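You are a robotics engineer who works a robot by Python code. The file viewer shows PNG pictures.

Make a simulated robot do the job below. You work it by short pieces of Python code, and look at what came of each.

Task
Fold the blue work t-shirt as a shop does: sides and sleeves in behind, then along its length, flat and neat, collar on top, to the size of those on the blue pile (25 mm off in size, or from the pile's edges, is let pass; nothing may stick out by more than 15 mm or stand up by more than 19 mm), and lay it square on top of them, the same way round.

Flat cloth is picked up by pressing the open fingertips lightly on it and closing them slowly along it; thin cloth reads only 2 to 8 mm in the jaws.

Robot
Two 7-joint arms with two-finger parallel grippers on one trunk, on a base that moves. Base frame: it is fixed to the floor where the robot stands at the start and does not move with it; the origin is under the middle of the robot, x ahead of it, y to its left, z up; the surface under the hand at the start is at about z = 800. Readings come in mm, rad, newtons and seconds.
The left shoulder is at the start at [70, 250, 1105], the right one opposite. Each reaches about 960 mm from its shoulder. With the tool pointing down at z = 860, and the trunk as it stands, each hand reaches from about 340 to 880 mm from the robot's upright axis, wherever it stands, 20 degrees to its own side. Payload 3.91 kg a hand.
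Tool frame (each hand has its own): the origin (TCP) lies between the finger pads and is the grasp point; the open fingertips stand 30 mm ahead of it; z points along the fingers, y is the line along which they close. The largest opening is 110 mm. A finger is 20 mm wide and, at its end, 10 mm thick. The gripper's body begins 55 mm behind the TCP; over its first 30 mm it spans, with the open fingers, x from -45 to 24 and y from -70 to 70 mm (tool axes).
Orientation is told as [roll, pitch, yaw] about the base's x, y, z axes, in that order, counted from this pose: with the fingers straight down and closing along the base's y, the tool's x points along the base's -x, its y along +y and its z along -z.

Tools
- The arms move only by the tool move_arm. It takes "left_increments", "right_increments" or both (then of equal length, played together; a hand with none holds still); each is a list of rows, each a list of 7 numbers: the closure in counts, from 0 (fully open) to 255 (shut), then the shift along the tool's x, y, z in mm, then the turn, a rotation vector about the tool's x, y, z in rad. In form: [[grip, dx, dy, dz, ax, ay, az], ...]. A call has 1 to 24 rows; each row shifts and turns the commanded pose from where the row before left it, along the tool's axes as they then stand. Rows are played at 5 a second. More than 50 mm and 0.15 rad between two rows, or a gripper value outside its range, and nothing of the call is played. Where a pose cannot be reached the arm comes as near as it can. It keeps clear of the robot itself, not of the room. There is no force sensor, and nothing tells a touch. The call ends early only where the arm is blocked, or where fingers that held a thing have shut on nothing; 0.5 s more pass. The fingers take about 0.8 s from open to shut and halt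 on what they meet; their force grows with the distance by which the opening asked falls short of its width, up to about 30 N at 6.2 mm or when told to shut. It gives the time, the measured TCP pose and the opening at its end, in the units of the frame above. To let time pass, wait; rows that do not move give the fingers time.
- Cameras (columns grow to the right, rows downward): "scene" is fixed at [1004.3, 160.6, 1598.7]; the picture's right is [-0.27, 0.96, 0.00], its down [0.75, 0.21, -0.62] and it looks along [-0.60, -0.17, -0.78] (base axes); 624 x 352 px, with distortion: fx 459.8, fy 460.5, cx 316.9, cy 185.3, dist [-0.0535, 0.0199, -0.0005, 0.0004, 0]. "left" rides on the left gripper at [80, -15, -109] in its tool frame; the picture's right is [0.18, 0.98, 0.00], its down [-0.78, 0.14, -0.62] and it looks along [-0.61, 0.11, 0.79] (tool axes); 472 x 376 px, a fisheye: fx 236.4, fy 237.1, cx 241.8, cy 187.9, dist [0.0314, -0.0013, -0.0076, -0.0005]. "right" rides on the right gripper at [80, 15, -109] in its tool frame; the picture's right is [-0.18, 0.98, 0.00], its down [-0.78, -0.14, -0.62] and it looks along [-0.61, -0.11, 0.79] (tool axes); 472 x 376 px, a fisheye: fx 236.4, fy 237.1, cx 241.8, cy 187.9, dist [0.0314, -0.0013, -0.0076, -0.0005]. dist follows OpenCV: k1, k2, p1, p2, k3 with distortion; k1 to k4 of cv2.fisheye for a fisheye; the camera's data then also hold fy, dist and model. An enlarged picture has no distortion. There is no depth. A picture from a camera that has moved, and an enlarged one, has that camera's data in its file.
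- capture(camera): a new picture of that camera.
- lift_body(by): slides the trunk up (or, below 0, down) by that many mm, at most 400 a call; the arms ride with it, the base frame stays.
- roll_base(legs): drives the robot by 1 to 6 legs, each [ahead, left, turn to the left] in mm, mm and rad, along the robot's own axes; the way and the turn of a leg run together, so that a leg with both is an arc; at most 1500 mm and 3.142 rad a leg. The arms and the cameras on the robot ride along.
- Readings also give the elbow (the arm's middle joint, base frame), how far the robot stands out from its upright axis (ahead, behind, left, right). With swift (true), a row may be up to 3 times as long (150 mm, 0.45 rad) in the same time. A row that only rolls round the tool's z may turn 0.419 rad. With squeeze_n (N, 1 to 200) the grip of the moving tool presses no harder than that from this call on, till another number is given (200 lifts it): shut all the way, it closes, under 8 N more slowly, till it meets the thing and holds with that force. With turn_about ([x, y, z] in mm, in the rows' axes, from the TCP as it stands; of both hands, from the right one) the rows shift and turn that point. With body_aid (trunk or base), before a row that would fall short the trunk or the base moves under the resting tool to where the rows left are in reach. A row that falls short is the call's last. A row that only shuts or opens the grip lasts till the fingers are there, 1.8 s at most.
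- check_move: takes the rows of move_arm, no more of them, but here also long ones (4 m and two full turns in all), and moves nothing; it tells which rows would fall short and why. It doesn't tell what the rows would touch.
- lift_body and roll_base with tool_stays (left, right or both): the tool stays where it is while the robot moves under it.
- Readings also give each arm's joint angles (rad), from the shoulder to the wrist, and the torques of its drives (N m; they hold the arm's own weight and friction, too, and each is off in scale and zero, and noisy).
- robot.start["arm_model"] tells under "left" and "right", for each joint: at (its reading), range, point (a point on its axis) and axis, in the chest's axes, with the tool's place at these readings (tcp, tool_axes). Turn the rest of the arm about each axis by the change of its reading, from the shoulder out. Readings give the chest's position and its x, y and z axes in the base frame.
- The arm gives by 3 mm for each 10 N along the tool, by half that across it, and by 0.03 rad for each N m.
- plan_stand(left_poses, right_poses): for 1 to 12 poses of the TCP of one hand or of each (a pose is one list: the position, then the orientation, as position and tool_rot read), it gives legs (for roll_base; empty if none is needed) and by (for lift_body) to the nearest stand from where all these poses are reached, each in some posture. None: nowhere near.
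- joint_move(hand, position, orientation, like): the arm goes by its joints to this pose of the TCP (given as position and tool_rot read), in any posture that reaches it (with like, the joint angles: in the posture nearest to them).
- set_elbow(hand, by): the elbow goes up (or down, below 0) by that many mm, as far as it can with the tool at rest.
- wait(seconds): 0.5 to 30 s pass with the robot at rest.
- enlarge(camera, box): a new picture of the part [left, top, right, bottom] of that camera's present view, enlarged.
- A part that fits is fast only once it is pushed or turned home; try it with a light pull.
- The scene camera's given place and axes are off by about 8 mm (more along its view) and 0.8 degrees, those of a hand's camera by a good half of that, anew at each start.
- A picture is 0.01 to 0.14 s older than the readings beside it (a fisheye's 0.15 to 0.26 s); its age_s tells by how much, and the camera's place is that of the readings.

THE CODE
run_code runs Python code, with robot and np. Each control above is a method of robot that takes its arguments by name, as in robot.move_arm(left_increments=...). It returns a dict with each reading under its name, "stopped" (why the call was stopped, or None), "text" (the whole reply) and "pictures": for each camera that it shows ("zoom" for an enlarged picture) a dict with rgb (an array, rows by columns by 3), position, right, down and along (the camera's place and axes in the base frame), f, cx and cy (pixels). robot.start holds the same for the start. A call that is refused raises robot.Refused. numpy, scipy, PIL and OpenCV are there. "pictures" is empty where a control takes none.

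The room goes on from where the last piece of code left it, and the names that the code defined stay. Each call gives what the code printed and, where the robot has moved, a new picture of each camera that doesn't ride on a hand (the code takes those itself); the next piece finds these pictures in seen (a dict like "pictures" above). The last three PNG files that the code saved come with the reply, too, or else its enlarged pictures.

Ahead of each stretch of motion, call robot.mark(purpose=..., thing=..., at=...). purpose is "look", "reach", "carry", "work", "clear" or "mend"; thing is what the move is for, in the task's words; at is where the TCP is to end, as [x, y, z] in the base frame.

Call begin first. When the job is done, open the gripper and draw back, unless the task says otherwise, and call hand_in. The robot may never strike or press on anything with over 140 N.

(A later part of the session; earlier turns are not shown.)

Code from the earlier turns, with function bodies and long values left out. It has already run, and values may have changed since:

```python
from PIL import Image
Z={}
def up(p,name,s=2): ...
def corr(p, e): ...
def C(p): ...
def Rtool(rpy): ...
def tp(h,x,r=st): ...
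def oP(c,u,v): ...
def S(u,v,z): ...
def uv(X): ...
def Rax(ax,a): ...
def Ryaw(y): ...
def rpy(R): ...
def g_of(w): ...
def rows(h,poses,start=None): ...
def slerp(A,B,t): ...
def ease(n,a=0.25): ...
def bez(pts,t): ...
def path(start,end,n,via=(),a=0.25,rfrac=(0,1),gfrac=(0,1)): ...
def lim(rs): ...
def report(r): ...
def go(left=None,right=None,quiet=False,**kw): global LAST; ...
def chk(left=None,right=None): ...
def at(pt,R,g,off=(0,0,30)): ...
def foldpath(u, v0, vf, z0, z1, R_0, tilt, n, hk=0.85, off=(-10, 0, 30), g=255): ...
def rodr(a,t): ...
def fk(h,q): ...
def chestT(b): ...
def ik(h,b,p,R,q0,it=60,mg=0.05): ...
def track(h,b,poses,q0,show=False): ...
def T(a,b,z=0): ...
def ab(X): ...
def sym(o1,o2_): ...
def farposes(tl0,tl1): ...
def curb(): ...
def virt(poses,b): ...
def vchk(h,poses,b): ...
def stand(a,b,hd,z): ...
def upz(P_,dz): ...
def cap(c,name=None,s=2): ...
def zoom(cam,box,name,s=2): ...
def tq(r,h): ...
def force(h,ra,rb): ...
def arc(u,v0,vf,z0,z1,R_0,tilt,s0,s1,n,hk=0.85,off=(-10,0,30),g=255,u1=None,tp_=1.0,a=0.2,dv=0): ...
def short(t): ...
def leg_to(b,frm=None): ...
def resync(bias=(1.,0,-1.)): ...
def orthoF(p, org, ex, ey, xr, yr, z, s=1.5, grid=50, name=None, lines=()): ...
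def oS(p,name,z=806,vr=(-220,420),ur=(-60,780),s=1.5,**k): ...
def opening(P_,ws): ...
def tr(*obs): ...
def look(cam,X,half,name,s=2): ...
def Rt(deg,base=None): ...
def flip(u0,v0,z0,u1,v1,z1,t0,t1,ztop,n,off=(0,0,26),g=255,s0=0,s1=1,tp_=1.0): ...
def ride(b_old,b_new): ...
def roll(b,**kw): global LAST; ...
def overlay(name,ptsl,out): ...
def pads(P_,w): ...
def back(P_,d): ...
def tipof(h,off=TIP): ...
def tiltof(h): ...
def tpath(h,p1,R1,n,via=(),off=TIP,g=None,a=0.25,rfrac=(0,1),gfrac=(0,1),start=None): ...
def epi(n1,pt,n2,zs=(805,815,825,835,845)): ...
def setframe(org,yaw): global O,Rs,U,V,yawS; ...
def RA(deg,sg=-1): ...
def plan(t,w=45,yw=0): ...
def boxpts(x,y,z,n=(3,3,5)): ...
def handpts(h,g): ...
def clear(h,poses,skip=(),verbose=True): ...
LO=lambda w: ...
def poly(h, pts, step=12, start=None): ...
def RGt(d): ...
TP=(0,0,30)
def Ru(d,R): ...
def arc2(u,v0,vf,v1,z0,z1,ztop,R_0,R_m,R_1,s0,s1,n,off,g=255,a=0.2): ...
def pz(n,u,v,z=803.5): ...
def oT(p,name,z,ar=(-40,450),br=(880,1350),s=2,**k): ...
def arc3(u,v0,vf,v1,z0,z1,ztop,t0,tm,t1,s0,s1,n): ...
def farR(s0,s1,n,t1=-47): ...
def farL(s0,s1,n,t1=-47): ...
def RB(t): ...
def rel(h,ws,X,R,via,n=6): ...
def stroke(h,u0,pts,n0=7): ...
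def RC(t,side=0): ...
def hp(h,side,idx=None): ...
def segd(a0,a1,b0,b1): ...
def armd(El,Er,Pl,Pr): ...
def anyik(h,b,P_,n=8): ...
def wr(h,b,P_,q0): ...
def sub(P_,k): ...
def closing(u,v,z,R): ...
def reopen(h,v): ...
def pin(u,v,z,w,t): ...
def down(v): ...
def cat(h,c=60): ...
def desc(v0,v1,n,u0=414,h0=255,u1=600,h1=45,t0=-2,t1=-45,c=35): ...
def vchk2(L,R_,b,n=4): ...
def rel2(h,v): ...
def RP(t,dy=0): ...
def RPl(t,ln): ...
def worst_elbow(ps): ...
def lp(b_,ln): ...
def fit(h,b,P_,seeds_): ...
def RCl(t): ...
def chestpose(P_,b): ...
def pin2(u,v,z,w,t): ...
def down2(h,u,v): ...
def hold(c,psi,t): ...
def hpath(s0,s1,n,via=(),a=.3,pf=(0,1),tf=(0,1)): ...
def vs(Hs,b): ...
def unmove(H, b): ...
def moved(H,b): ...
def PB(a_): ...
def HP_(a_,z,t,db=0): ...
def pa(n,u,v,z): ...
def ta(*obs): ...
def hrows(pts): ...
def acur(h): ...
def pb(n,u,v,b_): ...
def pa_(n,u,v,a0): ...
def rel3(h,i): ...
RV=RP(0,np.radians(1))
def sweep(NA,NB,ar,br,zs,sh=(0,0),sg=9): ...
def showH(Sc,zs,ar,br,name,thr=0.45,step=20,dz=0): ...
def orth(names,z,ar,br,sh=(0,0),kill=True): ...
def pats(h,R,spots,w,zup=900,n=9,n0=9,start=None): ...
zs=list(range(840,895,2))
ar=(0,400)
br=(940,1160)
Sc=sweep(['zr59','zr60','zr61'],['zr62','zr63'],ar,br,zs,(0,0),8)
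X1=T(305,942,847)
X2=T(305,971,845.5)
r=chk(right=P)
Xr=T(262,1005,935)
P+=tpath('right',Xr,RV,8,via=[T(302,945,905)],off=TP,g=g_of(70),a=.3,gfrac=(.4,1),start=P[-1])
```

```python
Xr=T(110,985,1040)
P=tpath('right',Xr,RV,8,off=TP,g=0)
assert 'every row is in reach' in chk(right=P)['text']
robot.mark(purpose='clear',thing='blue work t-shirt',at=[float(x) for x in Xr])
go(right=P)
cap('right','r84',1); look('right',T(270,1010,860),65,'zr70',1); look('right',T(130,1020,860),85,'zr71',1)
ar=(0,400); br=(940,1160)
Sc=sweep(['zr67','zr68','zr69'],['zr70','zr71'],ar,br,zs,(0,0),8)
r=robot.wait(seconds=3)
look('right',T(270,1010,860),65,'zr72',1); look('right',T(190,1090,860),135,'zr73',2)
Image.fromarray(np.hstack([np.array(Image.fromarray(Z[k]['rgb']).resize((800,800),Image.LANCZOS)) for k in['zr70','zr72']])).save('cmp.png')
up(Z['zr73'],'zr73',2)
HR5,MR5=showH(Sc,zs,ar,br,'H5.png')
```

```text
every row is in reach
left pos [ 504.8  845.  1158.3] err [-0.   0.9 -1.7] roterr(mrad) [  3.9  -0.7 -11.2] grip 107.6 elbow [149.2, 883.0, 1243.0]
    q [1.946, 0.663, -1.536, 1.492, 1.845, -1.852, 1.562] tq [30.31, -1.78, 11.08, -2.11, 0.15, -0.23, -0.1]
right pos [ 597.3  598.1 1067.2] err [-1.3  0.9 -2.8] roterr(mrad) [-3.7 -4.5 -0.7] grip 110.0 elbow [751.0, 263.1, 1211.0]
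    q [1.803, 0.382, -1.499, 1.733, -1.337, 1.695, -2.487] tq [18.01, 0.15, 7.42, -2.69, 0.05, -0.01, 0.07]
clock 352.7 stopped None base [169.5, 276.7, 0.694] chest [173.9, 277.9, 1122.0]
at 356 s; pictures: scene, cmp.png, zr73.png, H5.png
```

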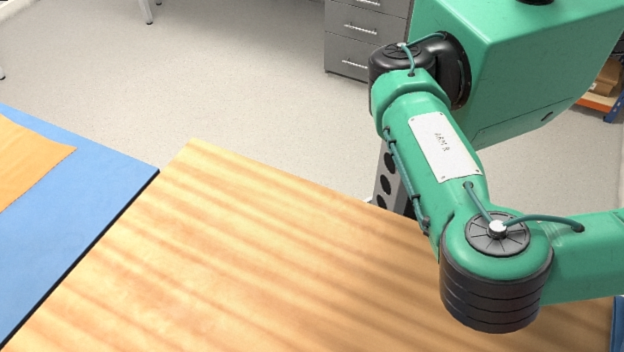

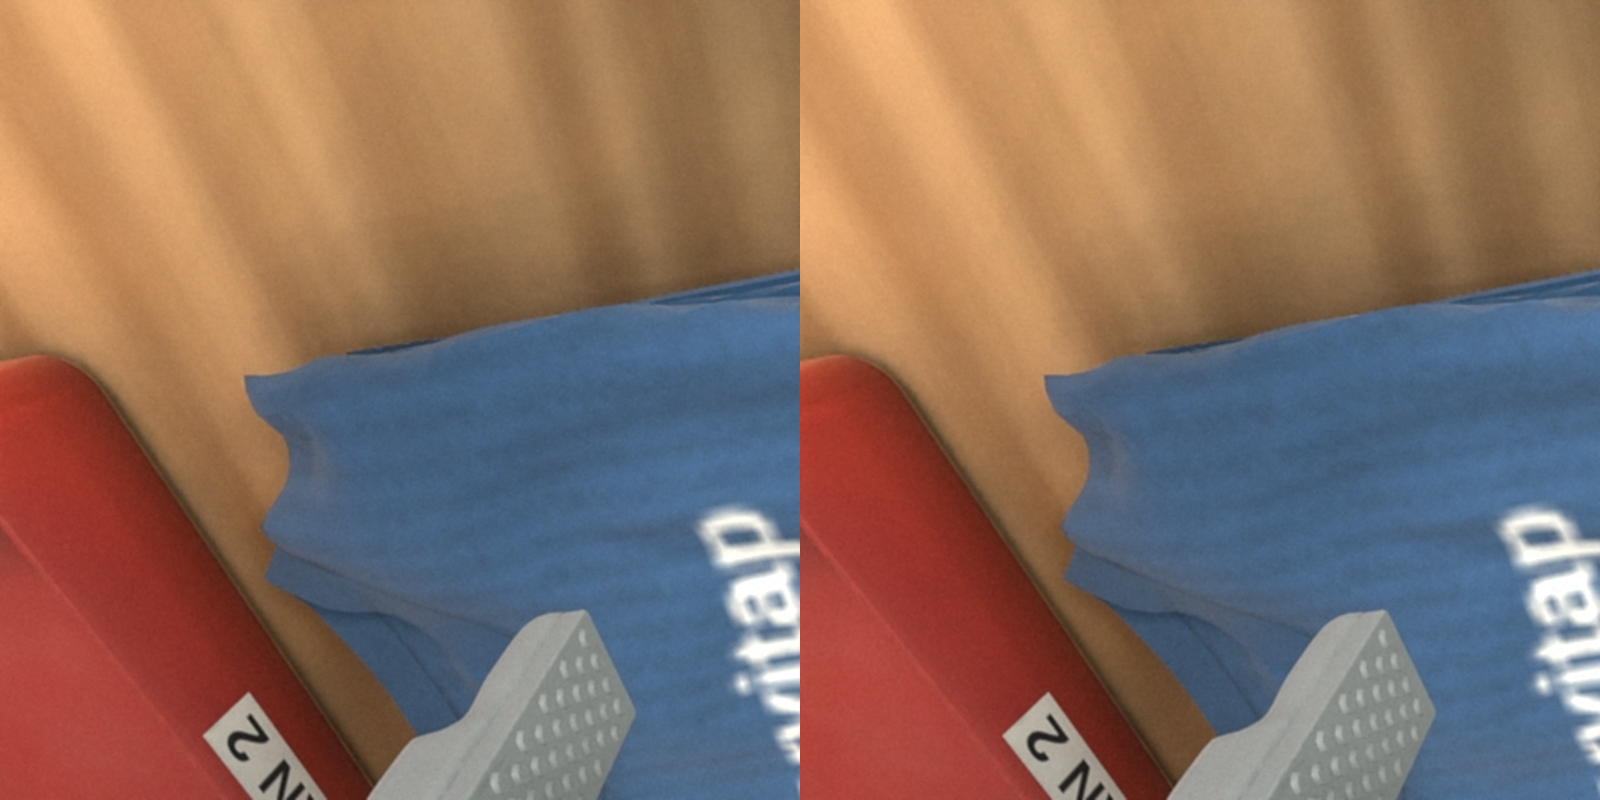

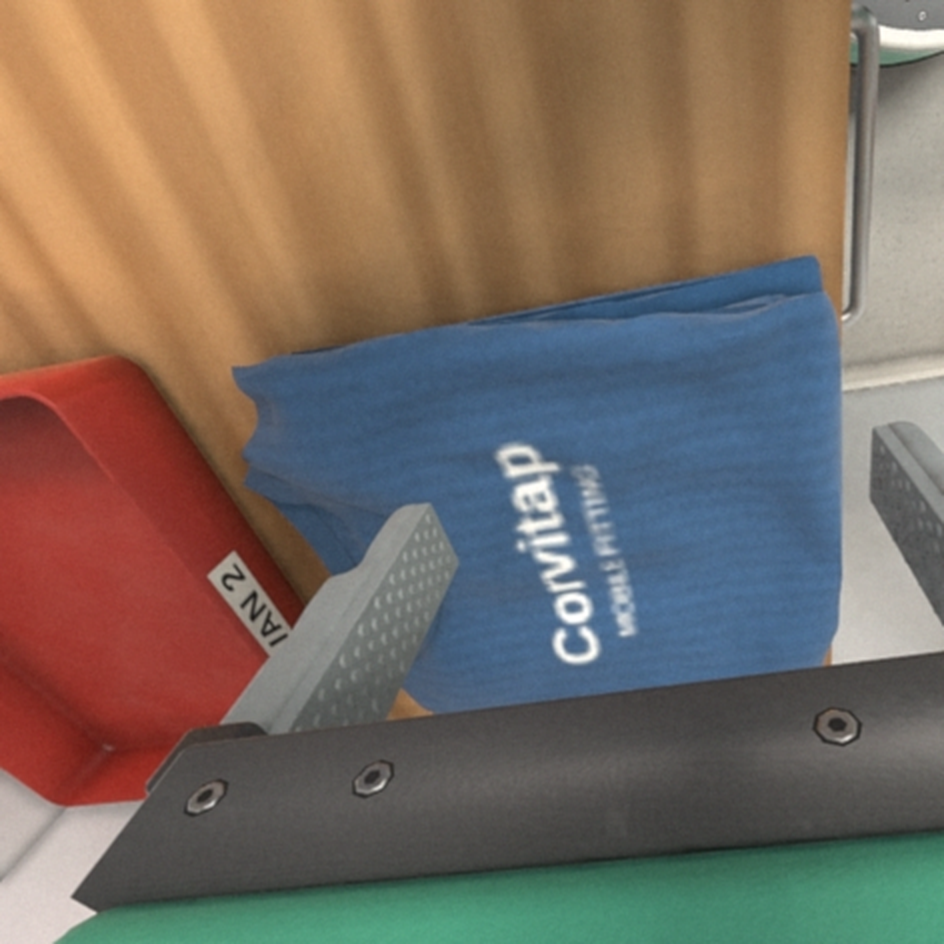

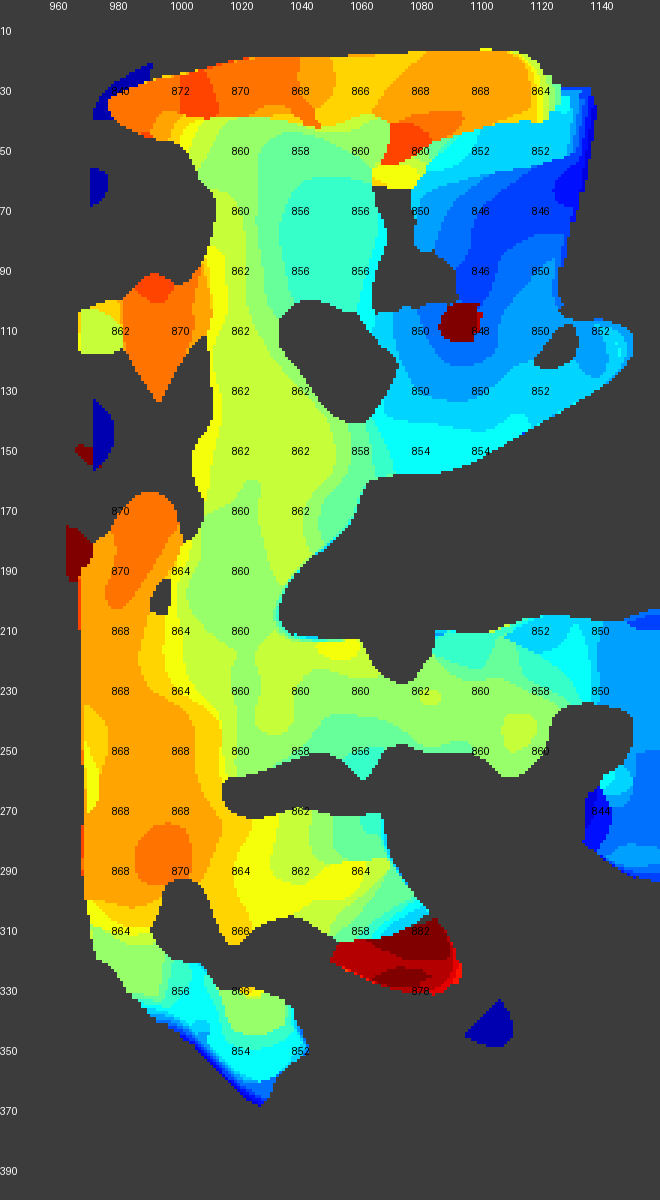

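Request:
hand_in()

```text
Handed in.
```

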